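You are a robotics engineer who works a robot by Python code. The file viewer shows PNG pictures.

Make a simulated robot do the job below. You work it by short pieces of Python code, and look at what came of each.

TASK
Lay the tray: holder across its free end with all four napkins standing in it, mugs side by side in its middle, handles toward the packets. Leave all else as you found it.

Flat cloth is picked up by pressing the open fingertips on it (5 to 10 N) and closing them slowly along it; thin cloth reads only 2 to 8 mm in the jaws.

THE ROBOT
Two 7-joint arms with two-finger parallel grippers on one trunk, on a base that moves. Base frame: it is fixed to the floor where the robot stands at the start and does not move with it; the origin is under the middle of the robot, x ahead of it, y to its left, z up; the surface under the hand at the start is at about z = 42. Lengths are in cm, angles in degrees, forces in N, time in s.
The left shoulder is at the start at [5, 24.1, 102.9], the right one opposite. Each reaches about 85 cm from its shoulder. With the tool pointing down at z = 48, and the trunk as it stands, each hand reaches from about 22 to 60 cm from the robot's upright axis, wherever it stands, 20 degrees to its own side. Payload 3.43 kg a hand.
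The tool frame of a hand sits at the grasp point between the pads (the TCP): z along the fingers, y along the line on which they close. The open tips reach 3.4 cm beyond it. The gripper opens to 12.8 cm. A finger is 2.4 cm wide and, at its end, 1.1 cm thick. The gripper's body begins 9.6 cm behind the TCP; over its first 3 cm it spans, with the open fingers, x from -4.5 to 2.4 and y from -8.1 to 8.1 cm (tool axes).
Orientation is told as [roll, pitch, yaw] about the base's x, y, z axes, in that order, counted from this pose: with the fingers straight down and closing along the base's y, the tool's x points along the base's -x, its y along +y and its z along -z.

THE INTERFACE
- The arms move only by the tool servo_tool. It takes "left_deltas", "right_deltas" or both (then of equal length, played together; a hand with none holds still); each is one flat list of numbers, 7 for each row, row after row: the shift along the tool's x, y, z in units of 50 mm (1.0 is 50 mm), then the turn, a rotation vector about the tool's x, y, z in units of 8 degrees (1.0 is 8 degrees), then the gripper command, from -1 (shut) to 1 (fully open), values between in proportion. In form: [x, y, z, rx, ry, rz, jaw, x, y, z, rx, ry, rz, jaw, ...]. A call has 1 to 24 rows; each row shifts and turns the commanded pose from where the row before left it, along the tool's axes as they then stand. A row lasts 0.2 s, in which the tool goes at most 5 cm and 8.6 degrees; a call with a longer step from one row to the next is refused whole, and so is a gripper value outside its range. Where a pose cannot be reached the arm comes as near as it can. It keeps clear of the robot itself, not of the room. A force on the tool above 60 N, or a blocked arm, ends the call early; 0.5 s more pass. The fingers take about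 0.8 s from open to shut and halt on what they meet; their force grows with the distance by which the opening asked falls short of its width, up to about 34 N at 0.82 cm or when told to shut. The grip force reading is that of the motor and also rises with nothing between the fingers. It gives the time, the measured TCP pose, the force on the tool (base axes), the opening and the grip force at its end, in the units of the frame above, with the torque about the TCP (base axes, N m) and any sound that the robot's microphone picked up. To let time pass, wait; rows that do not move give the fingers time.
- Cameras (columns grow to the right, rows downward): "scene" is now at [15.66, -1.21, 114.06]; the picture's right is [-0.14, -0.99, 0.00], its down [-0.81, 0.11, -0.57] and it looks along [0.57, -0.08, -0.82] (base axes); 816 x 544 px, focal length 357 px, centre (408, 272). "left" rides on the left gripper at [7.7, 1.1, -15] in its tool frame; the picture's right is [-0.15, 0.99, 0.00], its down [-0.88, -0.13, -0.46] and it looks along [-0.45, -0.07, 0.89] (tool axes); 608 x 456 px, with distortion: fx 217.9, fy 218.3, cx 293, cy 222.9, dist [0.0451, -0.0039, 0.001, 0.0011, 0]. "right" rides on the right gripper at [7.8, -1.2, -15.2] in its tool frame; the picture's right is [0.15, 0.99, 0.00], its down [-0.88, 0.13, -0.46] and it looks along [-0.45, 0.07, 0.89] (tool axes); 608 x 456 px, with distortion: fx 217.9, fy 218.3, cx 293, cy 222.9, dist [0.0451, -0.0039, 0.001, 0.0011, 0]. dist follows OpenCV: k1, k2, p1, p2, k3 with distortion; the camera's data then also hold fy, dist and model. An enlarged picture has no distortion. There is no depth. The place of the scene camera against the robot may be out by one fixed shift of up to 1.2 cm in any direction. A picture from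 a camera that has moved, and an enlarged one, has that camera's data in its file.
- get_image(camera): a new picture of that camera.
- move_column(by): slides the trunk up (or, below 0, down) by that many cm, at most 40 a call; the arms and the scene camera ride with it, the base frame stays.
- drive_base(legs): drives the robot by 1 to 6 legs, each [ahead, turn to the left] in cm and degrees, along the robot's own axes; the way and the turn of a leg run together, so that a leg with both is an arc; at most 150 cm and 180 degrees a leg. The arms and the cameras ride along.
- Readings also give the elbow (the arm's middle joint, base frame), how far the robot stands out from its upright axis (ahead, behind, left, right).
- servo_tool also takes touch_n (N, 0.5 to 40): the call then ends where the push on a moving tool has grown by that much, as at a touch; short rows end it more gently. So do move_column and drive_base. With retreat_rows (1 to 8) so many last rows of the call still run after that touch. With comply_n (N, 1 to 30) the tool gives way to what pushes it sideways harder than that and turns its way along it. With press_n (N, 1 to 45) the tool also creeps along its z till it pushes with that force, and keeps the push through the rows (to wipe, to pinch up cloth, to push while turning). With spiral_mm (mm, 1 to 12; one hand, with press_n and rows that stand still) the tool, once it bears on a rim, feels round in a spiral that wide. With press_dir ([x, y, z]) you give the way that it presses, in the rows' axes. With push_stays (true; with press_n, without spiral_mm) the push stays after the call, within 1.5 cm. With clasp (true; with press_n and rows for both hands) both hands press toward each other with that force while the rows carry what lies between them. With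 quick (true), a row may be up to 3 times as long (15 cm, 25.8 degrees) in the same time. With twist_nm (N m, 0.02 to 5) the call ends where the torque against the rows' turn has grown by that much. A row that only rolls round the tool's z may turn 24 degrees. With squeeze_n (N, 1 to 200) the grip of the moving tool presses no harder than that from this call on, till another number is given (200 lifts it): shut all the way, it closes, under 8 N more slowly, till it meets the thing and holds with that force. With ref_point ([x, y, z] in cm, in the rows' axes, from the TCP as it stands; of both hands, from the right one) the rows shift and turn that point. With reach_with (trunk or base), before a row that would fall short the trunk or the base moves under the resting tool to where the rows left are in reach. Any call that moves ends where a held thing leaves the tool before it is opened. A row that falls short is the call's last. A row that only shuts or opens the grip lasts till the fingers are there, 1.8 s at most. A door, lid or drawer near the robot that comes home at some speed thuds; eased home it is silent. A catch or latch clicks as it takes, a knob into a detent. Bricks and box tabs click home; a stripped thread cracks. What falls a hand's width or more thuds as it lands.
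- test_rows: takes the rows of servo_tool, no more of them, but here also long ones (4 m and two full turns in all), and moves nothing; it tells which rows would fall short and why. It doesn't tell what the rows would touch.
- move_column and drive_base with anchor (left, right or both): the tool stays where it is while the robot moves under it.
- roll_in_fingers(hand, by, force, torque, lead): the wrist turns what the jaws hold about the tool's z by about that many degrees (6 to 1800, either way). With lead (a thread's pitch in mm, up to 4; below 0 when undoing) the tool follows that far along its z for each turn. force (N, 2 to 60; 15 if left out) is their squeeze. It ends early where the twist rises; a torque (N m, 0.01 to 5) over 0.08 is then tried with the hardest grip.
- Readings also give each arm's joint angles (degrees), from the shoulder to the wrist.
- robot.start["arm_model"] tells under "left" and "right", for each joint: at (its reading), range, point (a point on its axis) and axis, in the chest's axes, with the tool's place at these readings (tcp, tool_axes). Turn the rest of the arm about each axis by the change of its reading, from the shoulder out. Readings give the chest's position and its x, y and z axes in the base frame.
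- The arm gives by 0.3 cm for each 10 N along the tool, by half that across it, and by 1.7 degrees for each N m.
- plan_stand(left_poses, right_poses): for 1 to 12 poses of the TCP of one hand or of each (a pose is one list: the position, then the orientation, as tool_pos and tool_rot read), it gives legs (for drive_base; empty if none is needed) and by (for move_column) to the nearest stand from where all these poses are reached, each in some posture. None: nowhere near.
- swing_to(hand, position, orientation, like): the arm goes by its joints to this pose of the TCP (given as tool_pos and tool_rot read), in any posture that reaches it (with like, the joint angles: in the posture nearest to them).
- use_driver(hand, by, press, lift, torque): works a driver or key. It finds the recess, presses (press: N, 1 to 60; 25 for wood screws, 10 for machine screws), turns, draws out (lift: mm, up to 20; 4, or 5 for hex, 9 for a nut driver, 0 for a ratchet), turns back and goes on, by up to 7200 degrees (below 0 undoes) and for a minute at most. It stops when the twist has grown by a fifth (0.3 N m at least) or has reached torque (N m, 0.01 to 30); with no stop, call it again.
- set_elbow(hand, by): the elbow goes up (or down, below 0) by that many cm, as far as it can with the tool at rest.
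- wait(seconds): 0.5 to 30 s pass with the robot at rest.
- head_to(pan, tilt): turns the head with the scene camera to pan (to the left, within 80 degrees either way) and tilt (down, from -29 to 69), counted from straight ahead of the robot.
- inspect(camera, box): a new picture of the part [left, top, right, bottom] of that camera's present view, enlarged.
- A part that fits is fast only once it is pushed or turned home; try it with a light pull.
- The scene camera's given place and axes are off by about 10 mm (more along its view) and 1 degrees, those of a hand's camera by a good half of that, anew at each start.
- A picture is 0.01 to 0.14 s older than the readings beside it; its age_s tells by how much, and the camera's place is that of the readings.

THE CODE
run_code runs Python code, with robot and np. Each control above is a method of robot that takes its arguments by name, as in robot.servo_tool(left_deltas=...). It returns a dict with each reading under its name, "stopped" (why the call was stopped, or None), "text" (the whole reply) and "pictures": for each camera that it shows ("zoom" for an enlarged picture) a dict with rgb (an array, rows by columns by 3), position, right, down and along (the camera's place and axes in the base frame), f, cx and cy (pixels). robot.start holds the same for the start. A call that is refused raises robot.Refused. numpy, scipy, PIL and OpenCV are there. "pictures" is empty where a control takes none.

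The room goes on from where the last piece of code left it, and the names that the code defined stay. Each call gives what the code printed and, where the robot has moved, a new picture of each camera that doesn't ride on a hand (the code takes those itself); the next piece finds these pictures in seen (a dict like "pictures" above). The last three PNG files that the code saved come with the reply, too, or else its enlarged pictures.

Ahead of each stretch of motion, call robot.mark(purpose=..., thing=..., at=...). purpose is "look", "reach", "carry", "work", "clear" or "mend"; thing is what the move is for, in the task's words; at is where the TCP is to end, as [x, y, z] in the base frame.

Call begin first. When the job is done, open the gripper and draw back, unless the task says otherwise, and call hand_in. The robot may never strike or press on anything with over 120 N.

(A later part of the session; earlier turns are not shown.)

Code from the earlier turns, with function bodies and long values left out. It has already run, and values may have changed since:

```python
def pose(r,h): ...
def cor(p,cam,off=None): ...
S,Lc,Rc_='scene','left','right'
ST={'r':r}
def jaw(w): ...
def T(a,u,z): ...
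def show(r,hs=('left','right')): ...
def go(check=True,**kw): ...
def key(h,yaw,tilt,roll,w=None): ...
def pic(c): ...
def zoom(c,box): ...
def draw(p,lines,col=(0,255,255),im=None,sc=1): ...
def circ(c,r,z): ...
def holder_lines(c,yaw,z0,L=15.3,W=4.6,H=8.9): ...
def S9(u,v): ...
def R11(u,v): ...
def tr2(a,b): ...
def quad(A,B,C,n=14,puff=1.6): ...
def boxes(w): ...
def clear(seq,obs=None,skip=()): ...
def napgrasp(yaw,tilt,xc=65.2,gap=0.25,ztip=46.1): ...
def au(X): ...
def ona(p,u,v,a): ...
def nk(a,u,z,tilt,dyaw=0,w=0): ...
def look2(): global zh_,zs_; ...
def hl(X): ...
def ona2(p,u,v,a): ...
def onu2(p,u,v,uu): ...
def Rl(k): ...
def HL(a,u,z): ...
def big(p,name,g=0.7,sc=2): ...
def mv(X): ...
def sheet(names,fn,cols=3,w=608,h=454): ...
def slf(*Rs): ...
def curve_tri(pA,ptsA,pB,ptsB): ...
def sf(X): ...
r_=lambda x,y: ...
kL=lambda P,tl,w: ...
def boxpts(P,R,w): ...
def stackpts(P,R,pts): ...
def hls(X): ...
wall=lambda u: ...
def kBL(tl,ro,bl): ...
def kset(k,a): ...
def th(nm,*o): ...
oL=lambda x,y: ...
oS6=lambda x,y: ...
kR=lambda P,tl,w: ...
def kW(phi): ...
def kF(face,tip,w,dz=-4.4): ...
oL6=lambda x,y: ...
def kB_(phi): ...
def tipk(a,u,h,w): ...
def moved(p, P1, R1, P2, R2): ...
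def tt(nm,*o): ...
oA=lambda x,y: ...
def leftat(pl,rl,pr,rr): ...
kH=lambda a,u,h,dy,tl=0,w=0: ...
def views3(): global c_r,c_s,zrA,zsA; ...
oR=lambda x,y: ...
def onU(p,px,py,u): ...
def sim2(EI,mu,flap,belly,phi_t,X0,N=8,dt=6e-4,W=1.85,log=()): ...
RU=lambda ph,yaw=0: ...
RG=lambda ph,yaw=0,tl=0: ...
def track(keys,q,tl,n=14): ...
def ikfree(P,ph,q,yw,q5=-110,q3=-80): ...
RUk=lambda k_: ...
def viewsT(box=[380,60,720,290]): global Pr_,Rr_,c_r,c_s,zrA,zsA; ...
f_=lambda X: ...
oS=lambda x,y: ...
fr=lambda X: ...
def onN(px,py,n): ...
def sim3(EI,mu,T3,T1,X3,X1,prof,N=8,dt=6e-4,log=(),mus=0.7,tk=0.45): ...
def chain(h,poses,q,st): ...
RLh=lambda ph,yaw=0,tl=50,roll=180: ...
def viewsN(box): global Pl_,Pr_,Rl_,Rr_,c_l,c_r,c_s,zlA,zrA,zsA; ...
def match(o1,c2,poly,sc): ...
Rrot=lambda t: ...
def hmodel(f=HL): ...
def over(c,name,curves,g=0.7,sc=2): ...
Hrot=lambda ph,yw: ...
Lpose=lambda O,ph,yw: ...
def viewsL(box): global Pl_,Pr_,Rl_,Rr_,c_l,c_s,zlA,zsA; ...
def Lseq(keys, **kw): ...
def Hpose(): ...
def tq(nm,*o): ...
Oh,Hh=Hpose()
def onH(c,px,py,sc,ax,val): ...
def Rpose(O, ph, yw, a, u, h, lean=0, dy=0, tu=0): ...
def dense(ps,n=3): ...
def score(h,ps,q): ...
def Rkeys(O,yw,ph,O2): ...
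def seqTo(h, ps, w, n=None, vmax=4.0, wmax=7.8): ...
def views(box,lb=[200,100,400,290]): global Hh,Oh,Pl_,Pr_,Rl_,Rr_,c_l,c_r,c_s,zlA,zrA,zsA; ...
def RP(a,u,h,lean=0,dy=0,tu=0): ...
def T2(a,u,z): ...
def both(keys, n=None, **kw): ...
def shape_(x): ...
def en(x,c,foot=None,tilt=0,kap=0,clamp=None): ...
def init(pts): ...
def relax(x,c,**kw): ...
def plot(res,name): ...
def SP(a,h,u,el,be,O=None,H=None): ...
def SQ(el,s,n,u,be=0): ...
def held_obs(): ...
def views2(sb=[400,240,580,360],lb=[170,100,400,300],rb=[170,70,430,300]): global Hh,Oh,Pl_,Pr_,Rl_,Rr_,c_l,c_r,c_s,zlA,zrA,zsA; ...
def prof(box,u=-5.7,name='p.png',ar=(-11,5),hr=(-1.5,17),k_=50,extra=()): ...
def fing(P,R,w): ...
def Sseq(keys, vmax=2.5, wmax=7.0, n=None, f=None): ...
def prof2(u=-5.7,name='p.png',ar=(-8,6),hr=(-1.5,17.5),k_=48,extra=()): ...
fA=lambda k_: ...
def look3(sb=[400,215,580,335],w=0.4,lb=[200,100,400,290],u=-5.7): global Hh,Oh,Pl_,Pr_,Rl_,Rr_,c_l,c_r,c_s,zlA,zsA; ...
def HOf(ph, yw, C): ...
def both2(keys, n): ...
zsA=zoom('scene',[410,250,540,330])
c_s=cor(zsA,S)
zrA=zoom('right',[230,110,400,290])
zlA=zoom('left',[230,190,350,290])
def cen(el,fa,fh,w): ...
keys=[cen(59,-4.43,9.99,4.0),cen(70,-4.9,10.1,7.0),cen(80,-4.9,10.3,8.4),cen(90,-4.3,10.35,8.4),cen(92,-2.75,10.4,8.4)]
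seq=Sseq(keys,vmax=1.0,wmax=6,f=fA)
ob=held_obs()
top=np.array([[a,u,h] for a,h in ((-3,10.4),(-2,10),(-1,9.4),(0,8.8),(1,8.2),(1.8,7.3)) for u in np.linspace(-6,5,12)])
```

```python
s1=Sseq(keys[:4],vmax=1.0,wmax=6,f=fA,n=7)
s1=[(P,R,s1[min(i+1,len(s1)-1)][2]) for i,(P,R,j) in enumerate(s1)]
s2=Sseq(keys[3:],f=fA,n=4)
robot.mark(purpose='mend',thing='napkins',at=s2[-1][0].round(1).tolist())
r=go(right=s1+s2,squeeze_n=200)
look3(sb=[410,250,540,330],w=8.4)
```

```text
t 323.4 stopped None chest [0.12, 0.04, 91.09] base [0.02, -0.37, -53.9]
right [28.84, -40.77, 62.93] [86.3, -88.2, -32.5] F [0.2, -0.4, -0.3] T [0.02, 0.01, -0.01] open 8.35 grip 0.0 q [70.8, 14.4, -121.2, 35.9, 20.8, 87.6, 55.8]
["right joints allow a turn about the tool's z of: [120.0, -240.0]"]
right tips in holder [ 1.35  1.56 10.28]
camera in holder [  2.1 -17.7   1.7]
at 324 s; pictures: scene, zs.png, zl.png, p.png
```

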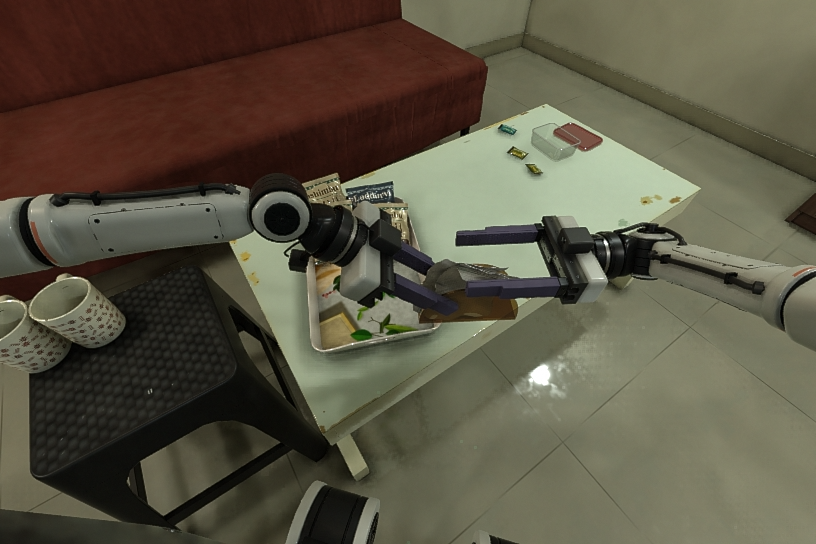

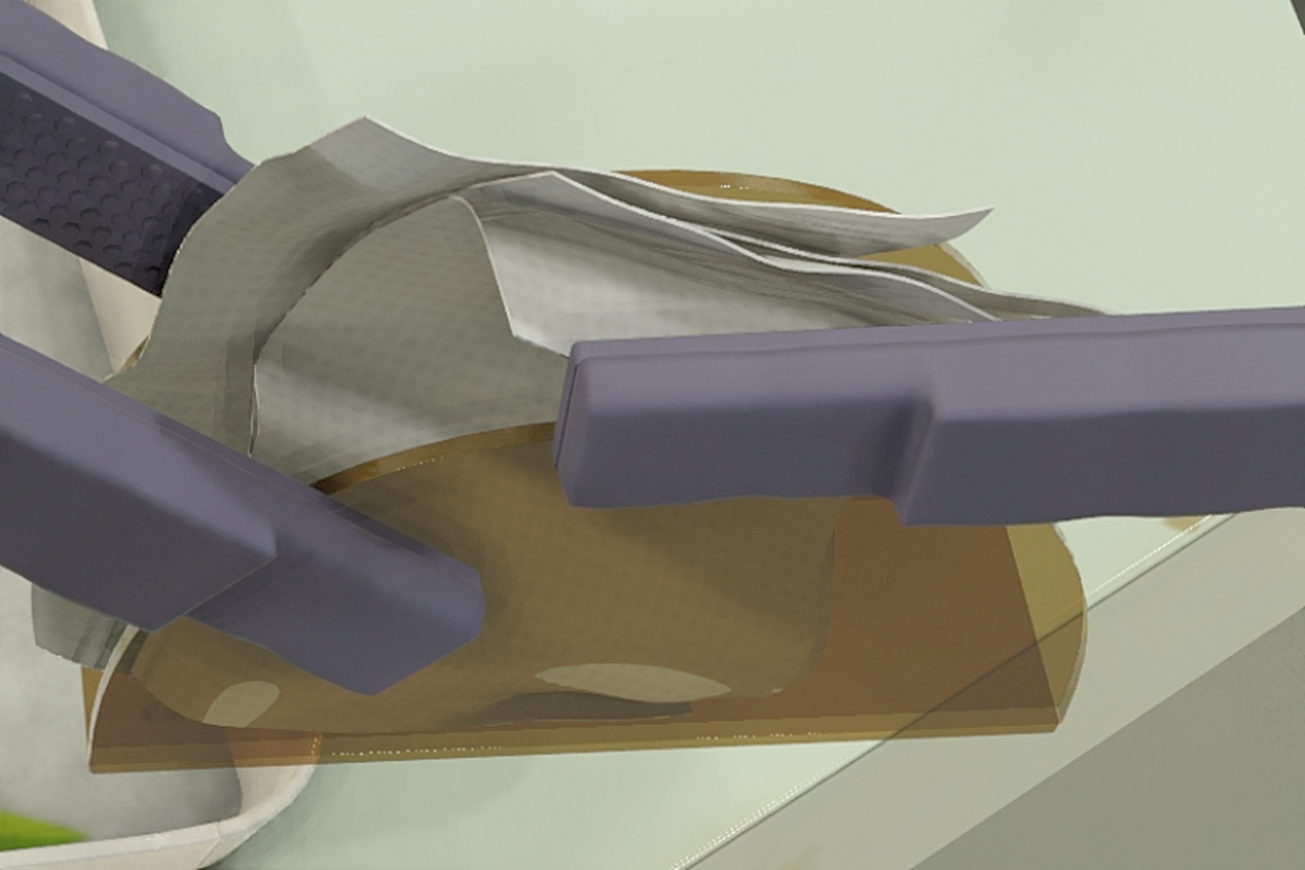

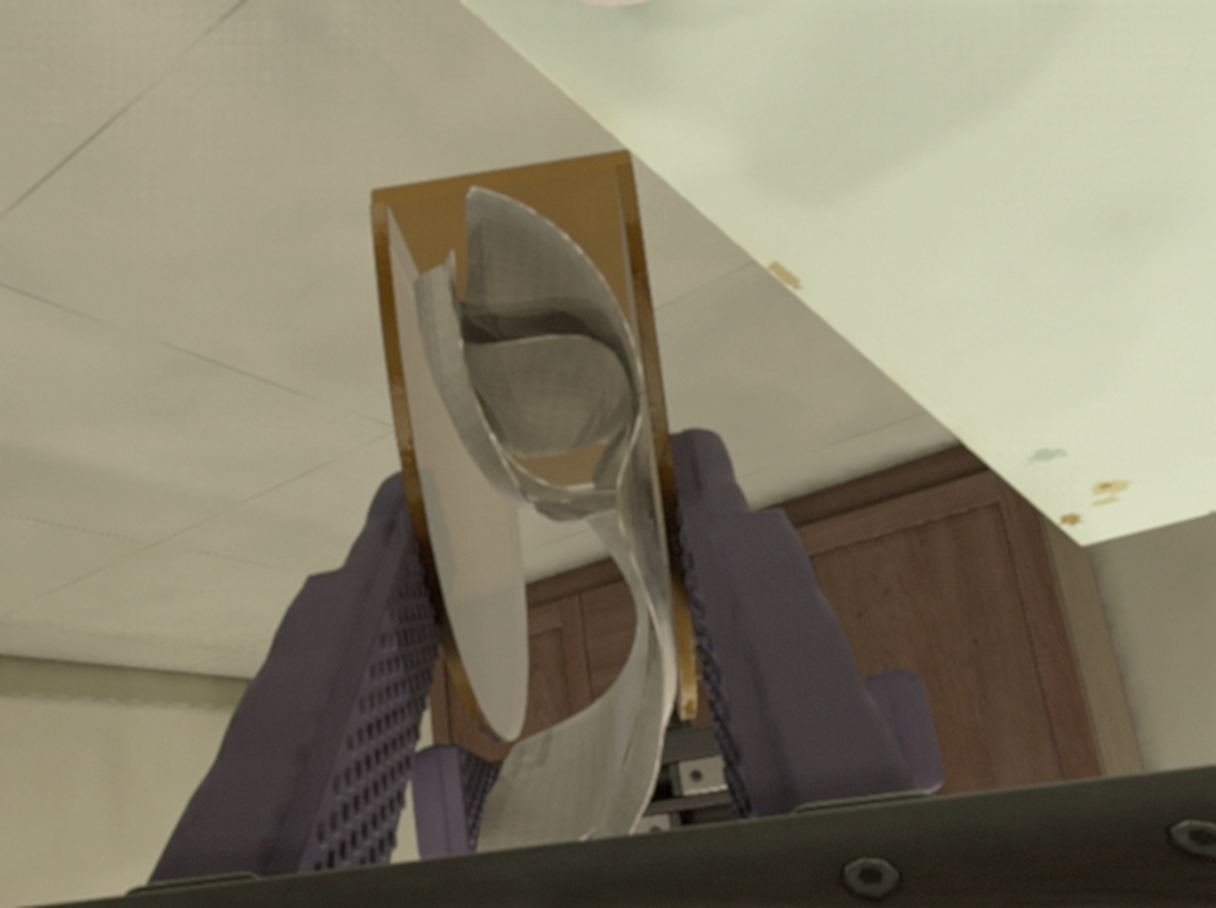

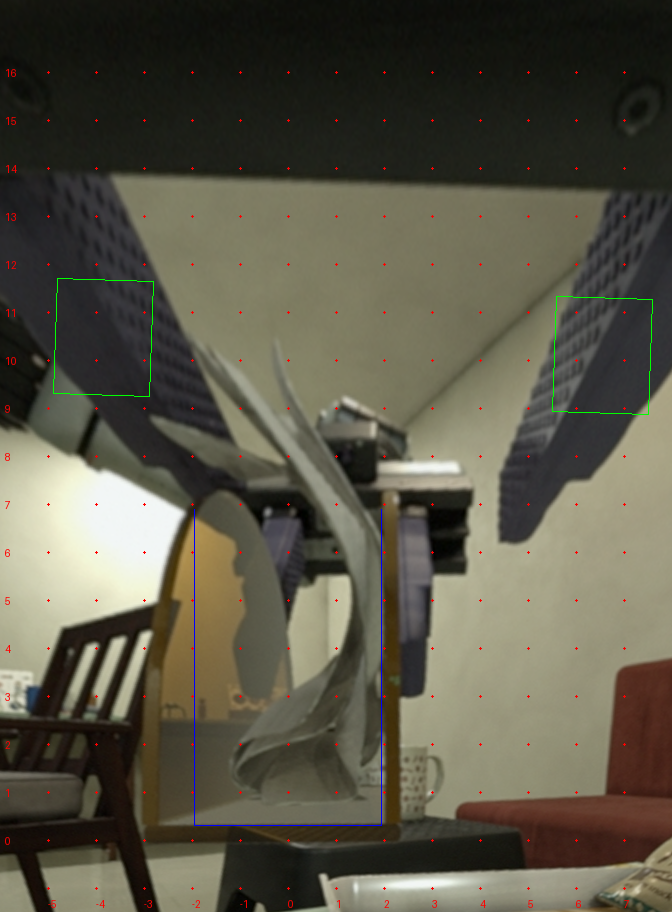

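```python
keys=[cen(92,-2.82,10.43,8.35),cen(92,-1.9,11.2,7.0),cen(92,-0.5,11.55,5.4),cen(93,1.05,11.4,3.8)]
seq=Sseq(keys,vmax=1.0,wmax=6,f=fA,n=8); seq=[(P,R,seq[min(i+1,len(seq)-1)][2]) for i,(P,R,j) in enumerate(seq)]
print(clear(seq,held_obs()))
robot.mark(purpose='mend',thing='napkins',at=seq[-1][0].round(1).tolist())
r=go(right=seq)
look3(sb=[410,235,545,325],w=3.8)
```

```text
{'holder': (0.31, 'tip+1', 0), 'left': (3.16, 'tip+1', 0), 'table': (12.3, 'cam', 7), 'rim': (16.1, 'tip+1', 0), 'packets': (23.55, 'tip-1', 0)}
t 325.8 stopped None chest [0.12, 0.03, 91.08] base [0.02, -0.37, -53.9]
right [29.93, -41.89, 63.85] [87.5, -87.2, -33.6] F [-0.5, 0.3, 0.1] T [0.02, 0.01, 0.01] open 3.78 grip 0.0 q [70.5, 11.2, -120.5, 28.9, 20.9, 90.9, 59.7]
["right joints allow a turn about the tool's z of: [110.0, -240.0]"]
right tips in holder [ 2.89  1.29 11.19]
camera in holder [  3.4 -17.9   2.8]
at 326 s; pictures: scene, zs.png, zl.png, p.png
```

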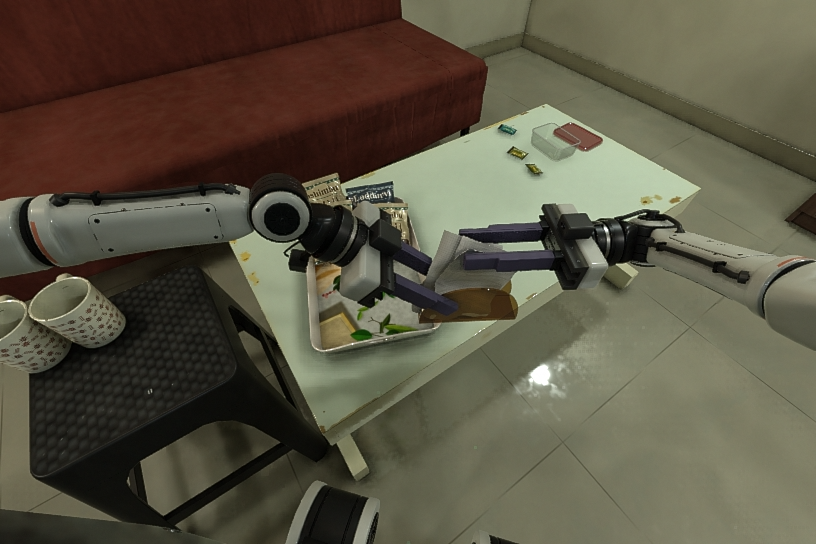

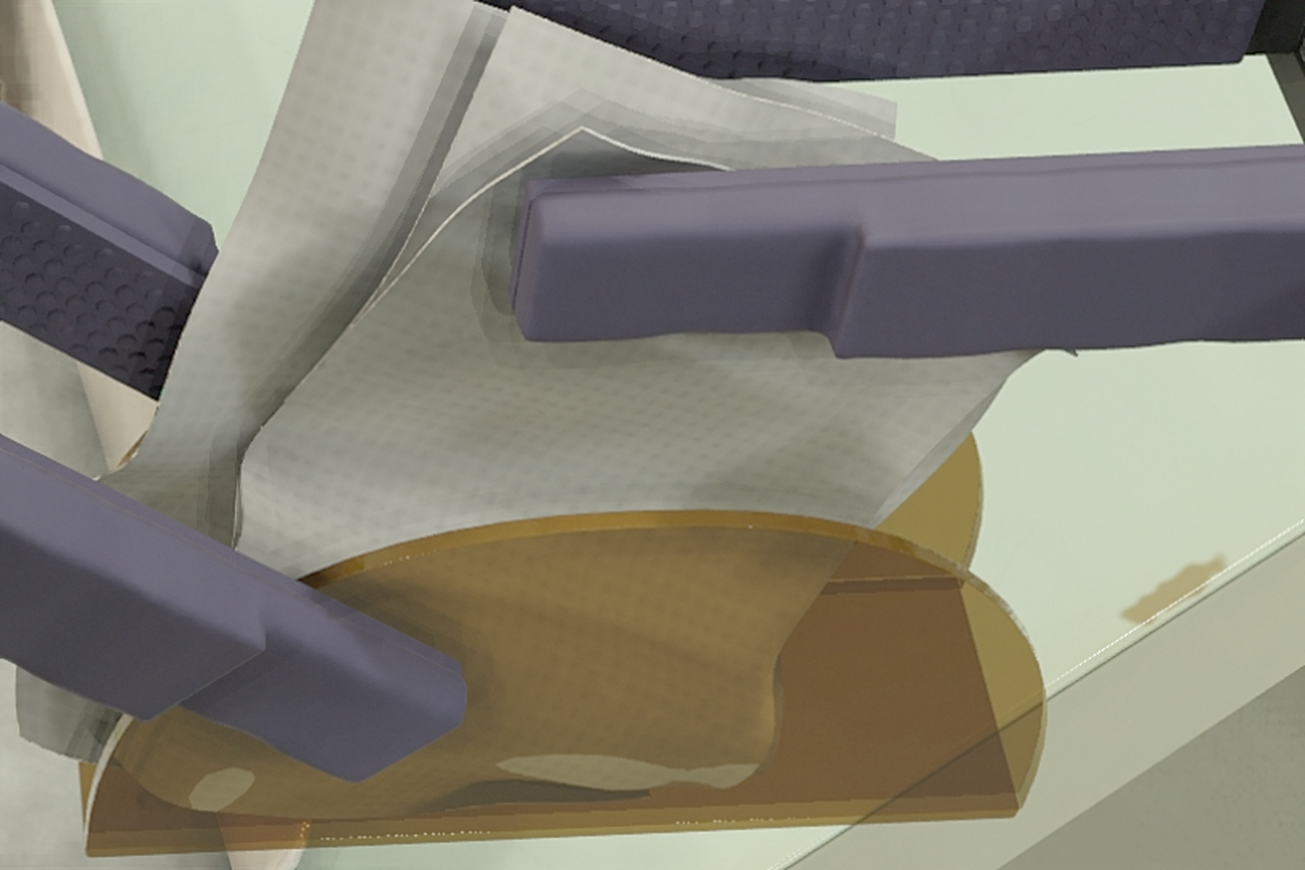

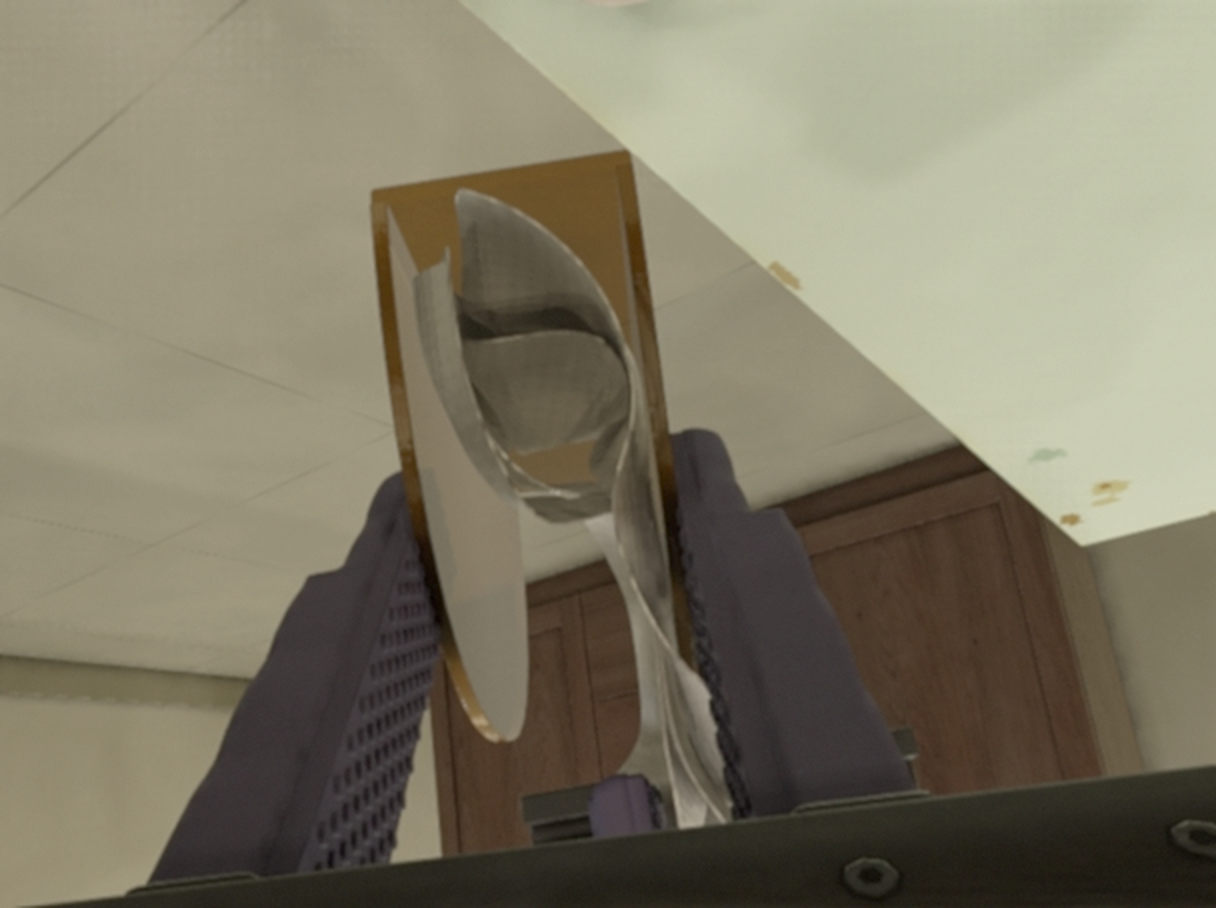

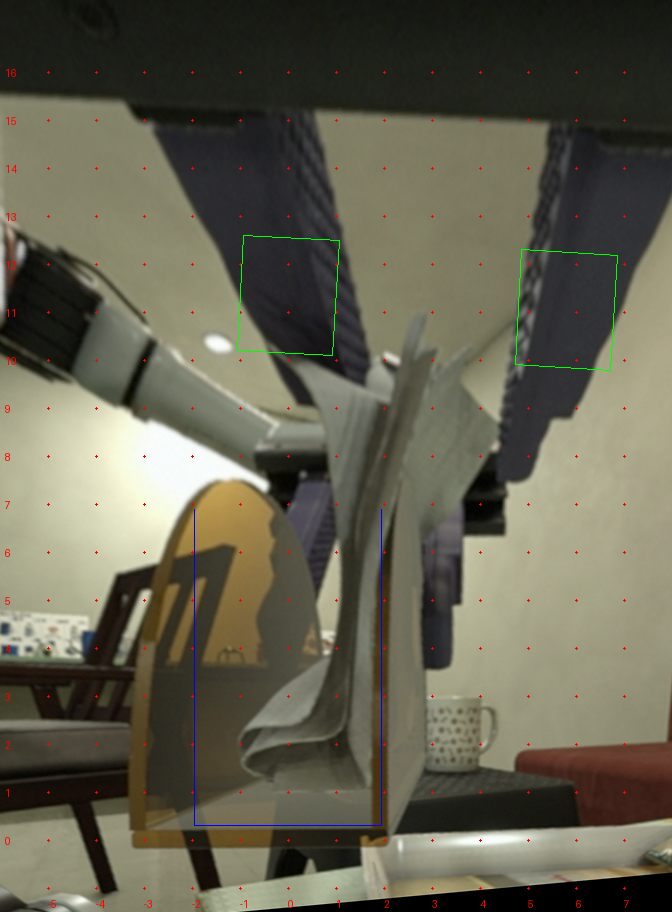

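```python
P,R=pose(ST['r'],'right')
robot.mark(purpose='clear',thing='napkins',at=P.round(1).tolist())
r=go(right=[(P,R,jaw(w)) for w in (4.4,5.1,5.8,6.5,7.2,7.2)])
look3(sb=[400,212,565,325],w=7.2)
```

```text
t 328.4 stopped None chest [0.11, 0.04, 91.09] base [0.02, -0.37, -53.9]
right [29.93, -41.9, 63.84] [88.0, -87.2, -34.3] F [-0.3, 0.4, 0.7] T [-0.01, 0.06, -0.02] open 7.2 grip 0.1 q [70.4, 11.1, -120.5, 28.7, 20.9, 91.0, 59.8]
["right joints allow a turn about the tool's z of: [110.0, -240.0]"]
right tips in holder [ 2.91  1.29 11.18]
camera in holder [  3.4 -17.9   2.8]
at 328 s; pictures: scene, zs.png, zl.png, p.png
```

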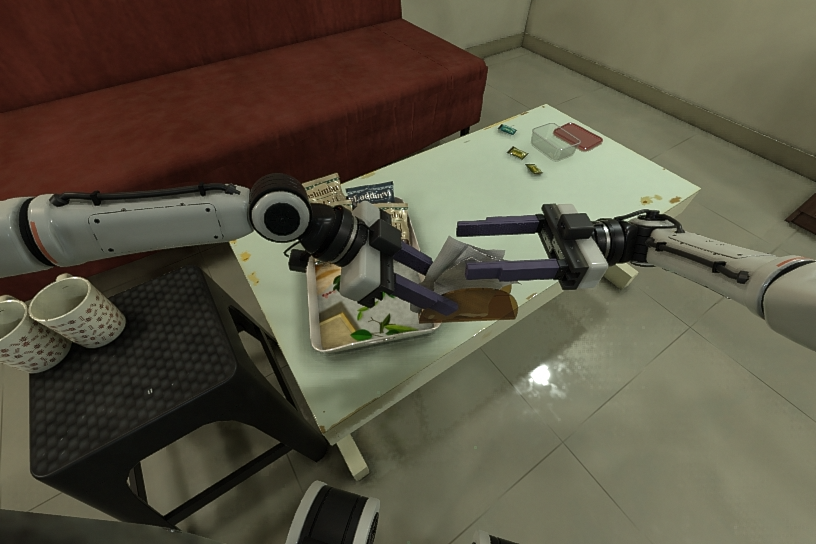

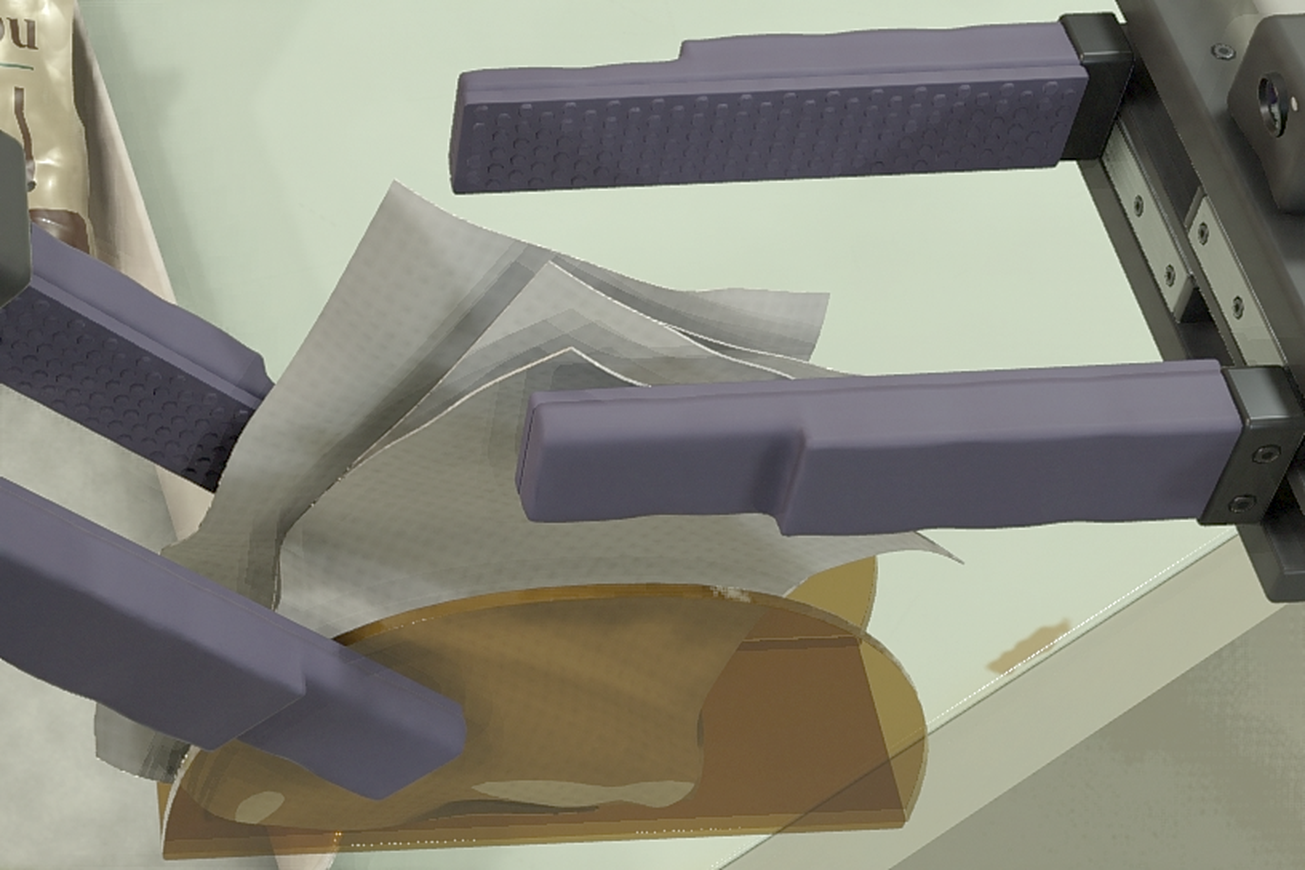

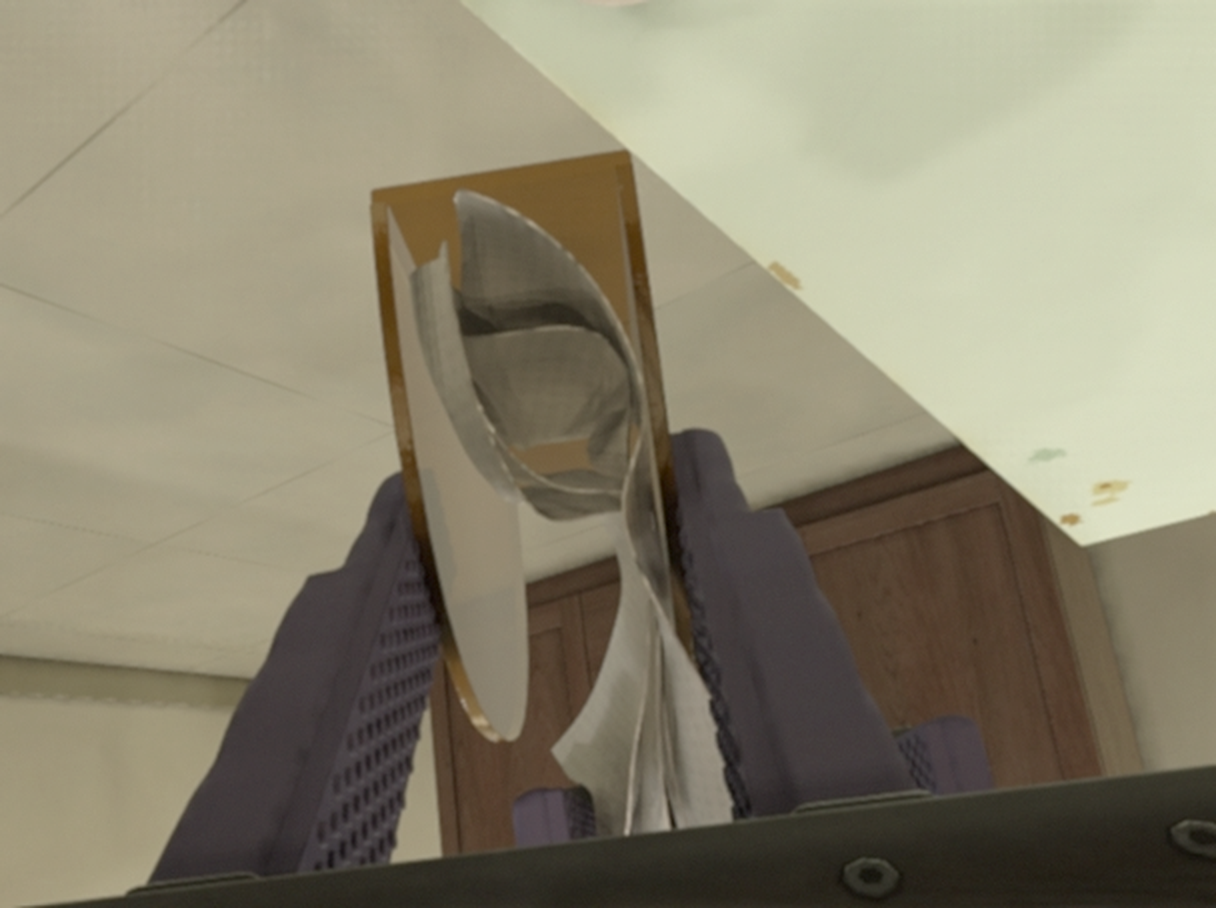

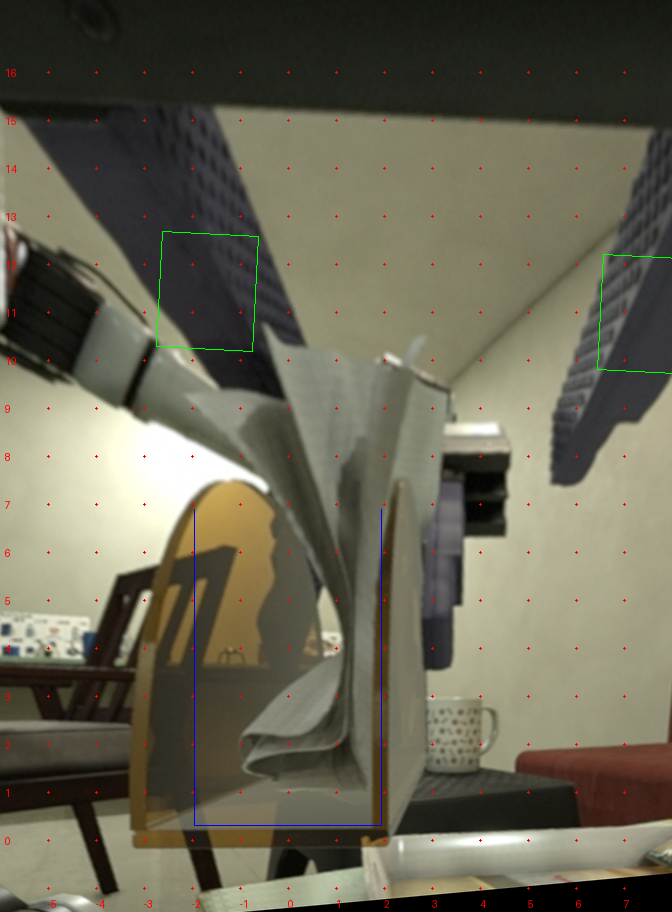

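```python
keys=[cen(93,-0.69,11.37,7.2),cen(92,-2.2,11.3,8.8),cen(90,-4.2,11.2,10.6)]
seq=Sseq(keys,vmax=1.0,wmax=6,f=fA,n=8); seq=[(P,R,seq[min(i+1,len(seq)-1)][2]) for i,(P,R,j) in enumerate(seq)]
robot.mark(purpose='clear',thing='napkins',at=seq[-1][0].round(1).tolist())
r=go(right=seq)
look3(sb=[400,212,565,325],w=10.6)
```

```text
t 330.7 stopped None chest [0.11, 0.04, 91.09] base [0.02, -0.37, -53.9]
right [28.63, -40.51, 63.9] [-9.2, -89.9, 63.1] F [0.5, 0.4, 0.7] T [0.01, 0.02, 0.02] open 10.55 grip 0.0 q [72.7, 17.1, -120.2, 41.9, 19.7, 84.5, 54.2]
["right joints allow a turn about the tool's z of: [120.0, -240.0]"]
right tips in holder [ 1.03  1.64 11.25]
camera in holder [  2.1 -17.7   2.8]
at 331 s; pictures: scene, zs.png, zl.png, p.png
```

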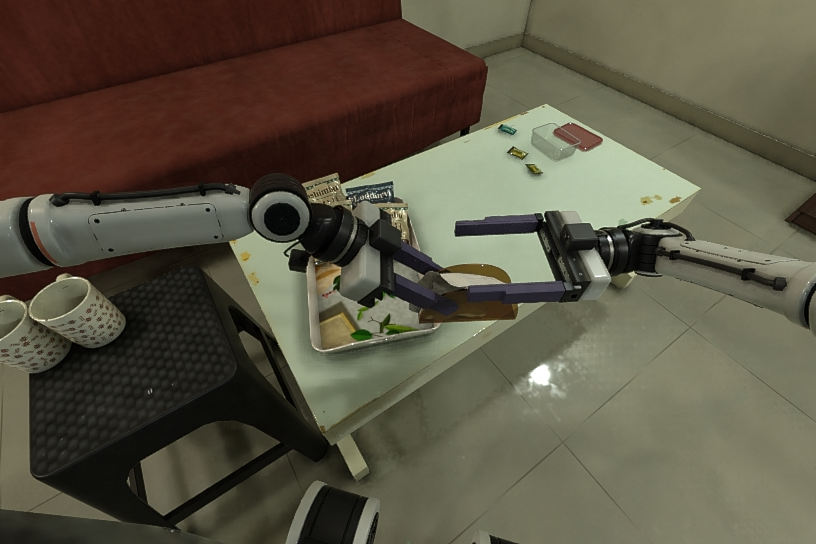

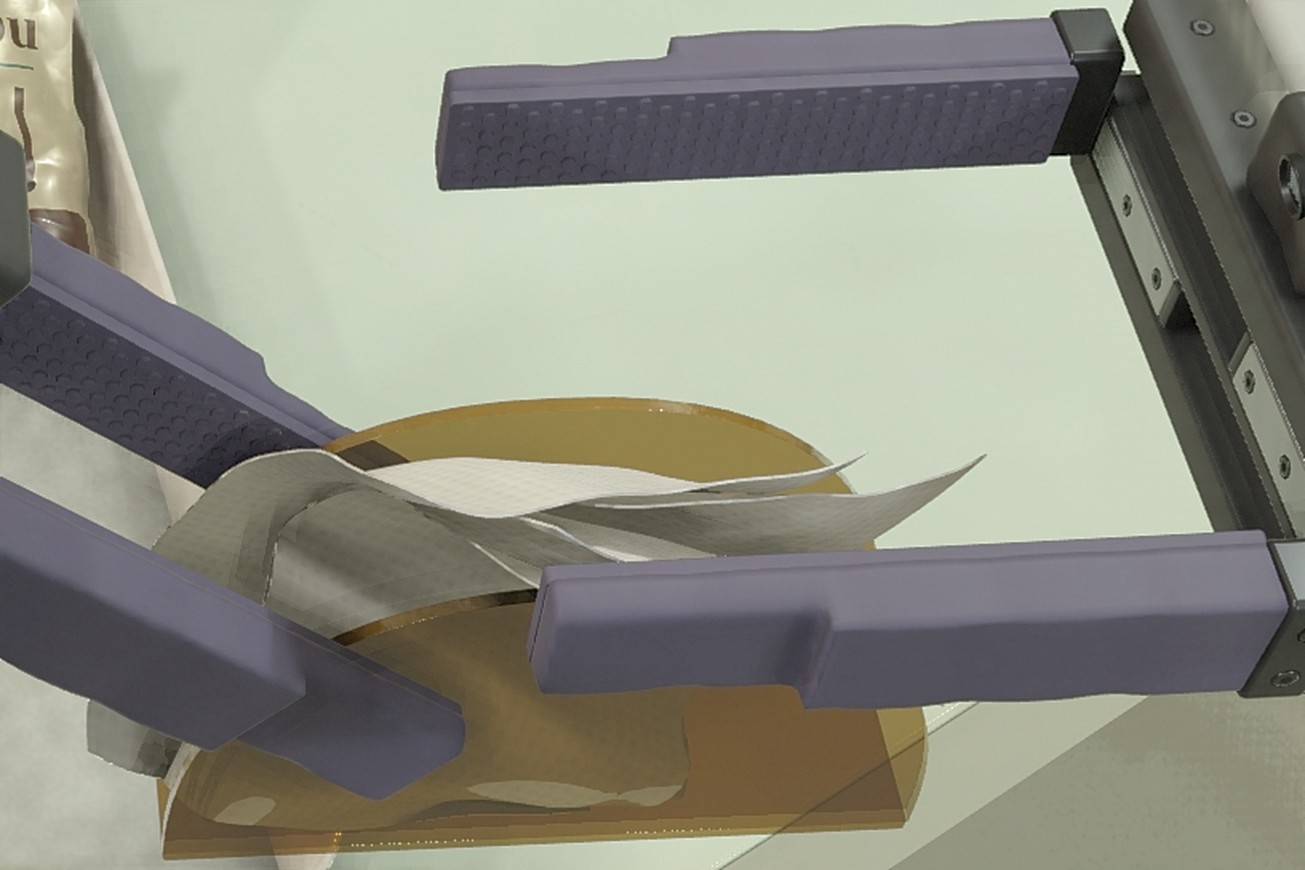

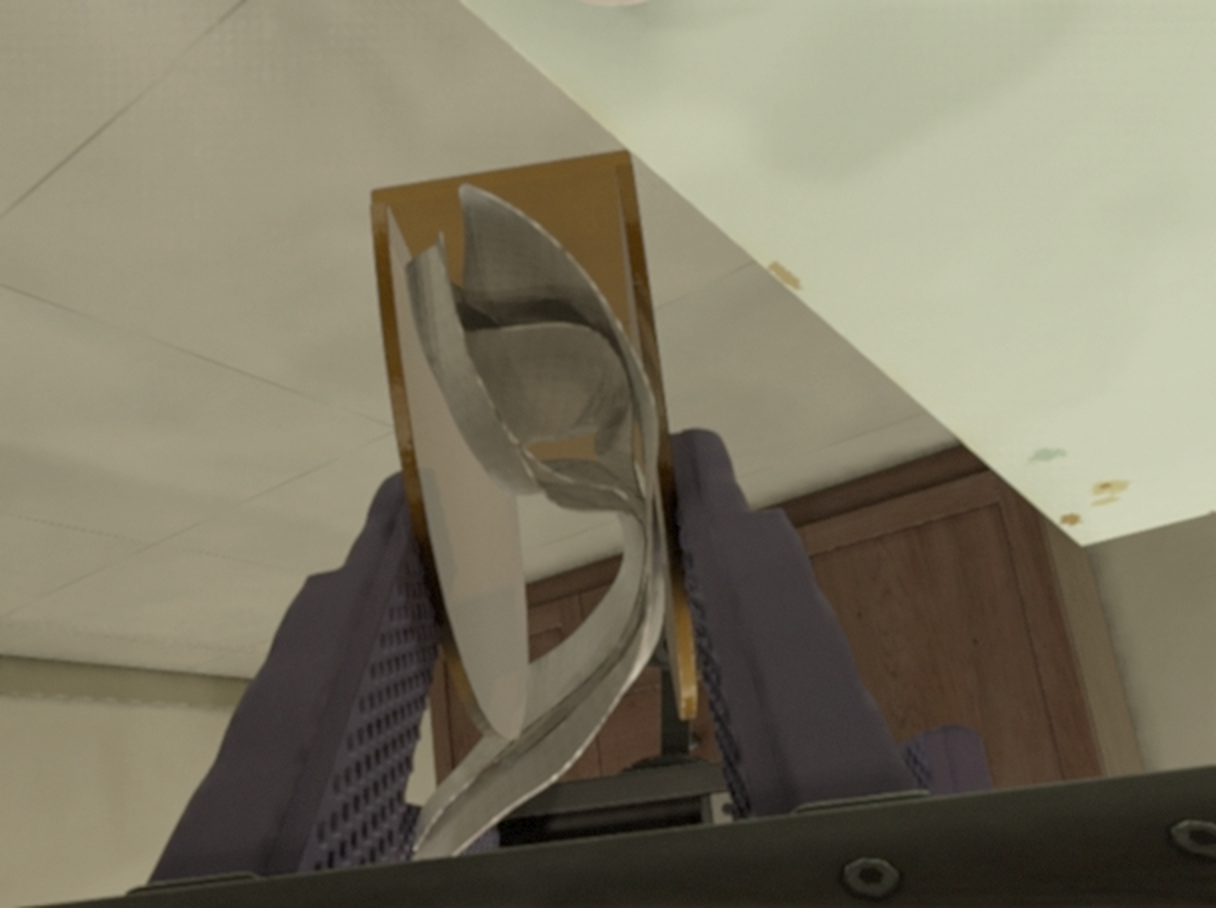

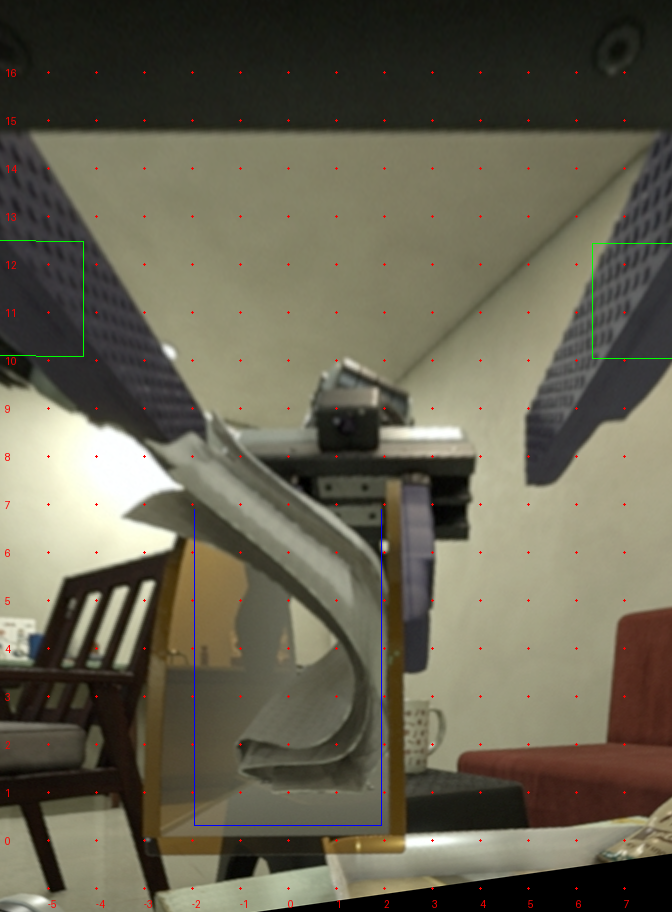

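```python
P,R=pose(ST['r'],'right')
P1,R1=SP(0.8,11.8,-6,90,0); P2_,R2_=SP(-0.5,14,-13,88,0)
robot.mark(purpose='clear',thing='napkins',at=P2_.round(1).tolist())
seq=seqTo('right',[(P1,R1),(P2_,R2_)],10.6,n=7)
r=go(right=seq)
look3(sb=[405,235,545,330],w=10.6); c_r=prof([220,70,380,220],-3,'p.png',(-6,6),(-1.5,14),58)
```

```text
t 333.2 stopped None chest [0.11, 0.04, 91.09] base [0.02, -0.37, -53.9]
right [18.7, -51.23, 66.46] [-93.6, -87.6, 146.8] F [0.2, -0.5, -0.4] T [0.03, -0.03, -0.02] open 10.55 grip 0.1 q [68.1, 17.6, -116.6, 10.9, 17.4, 113.0, 58.6]
["right joints allow a turn about the tool's z of: [0.0, -230.0]"]
right tips in holder [ -0.57 -12.89  13.83]
camera in holder [  0.6 -32.    5.4]
camera in holder [  0.6 -32.    5.4]
at 333 s; pictures: scene, zs.png, zl.png, p.png
```

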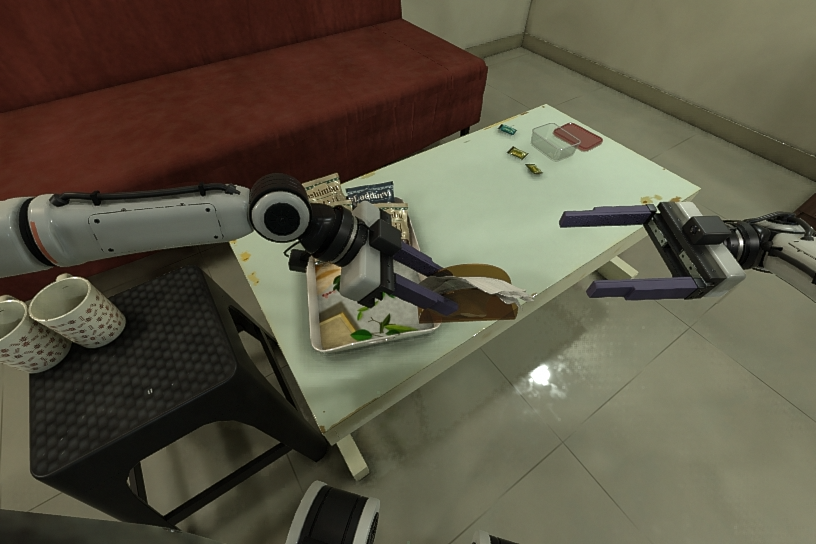

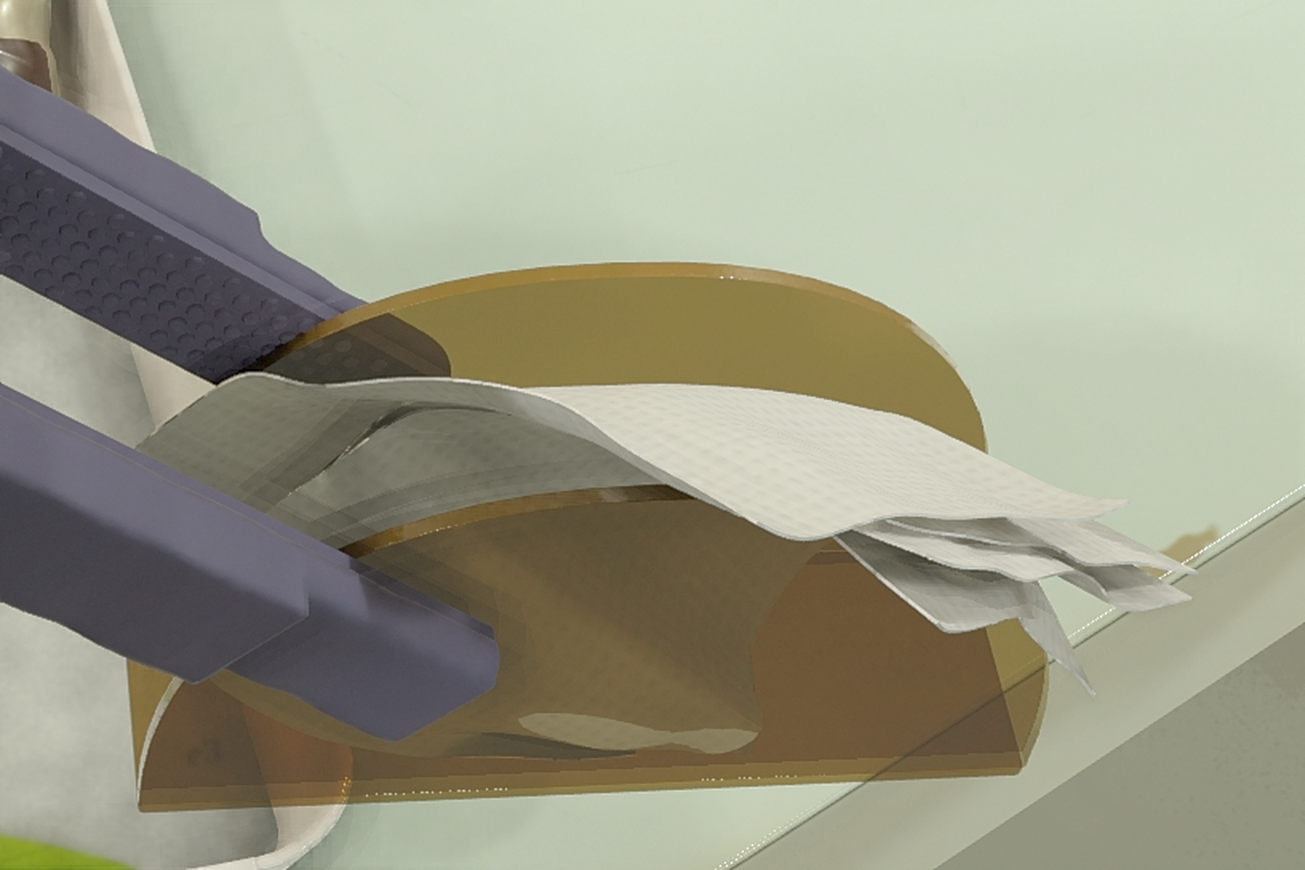

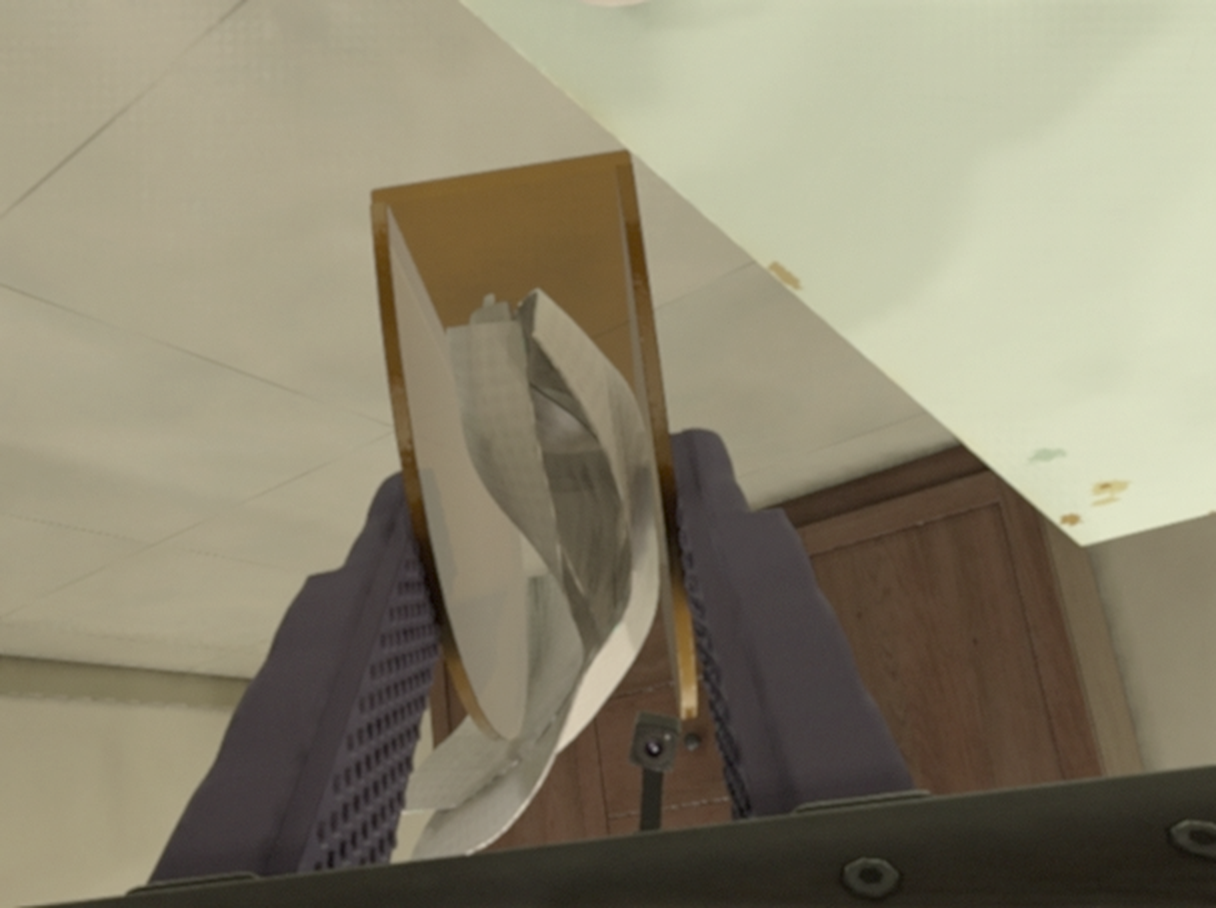

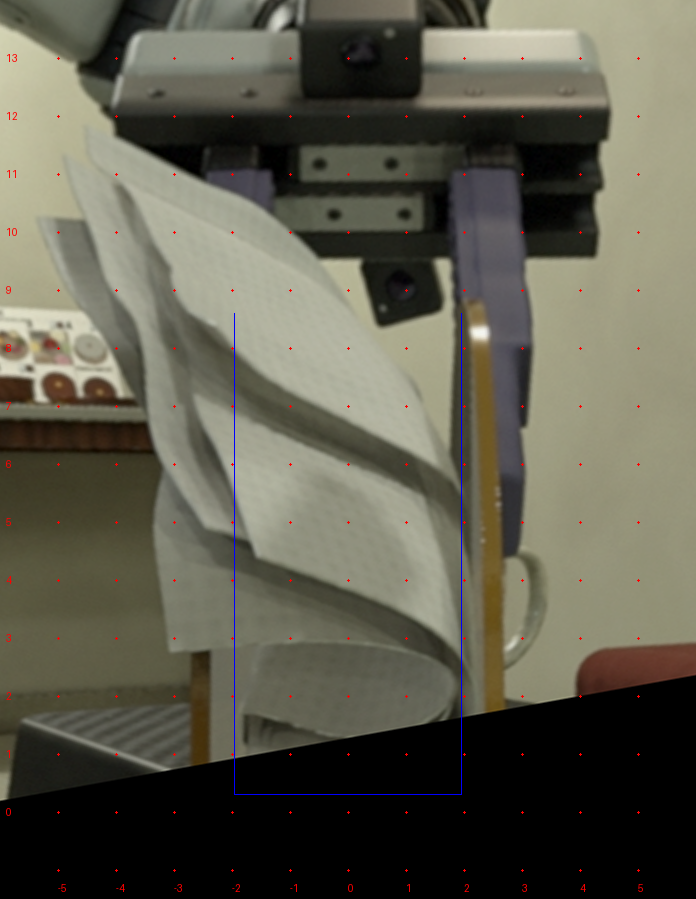

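```python
look3(sb=[405,235,545,330],w=10.6); zrA=zoom('right',[225,90,385,250]); big(zrA,'zr.png',0.7,1.9); c_r=cor(zrA,Rc_)
big(zsA,'zs.png',0.55,1.6); big(zlA,'zl.png',0.7,2)
```

```text
right tips in holder [ -0.57 -12.89  13.83]
camera in holder [  0.6 -32.    5.4]
at 333 s; pictures: zr.png, zs.png, zl.png
```

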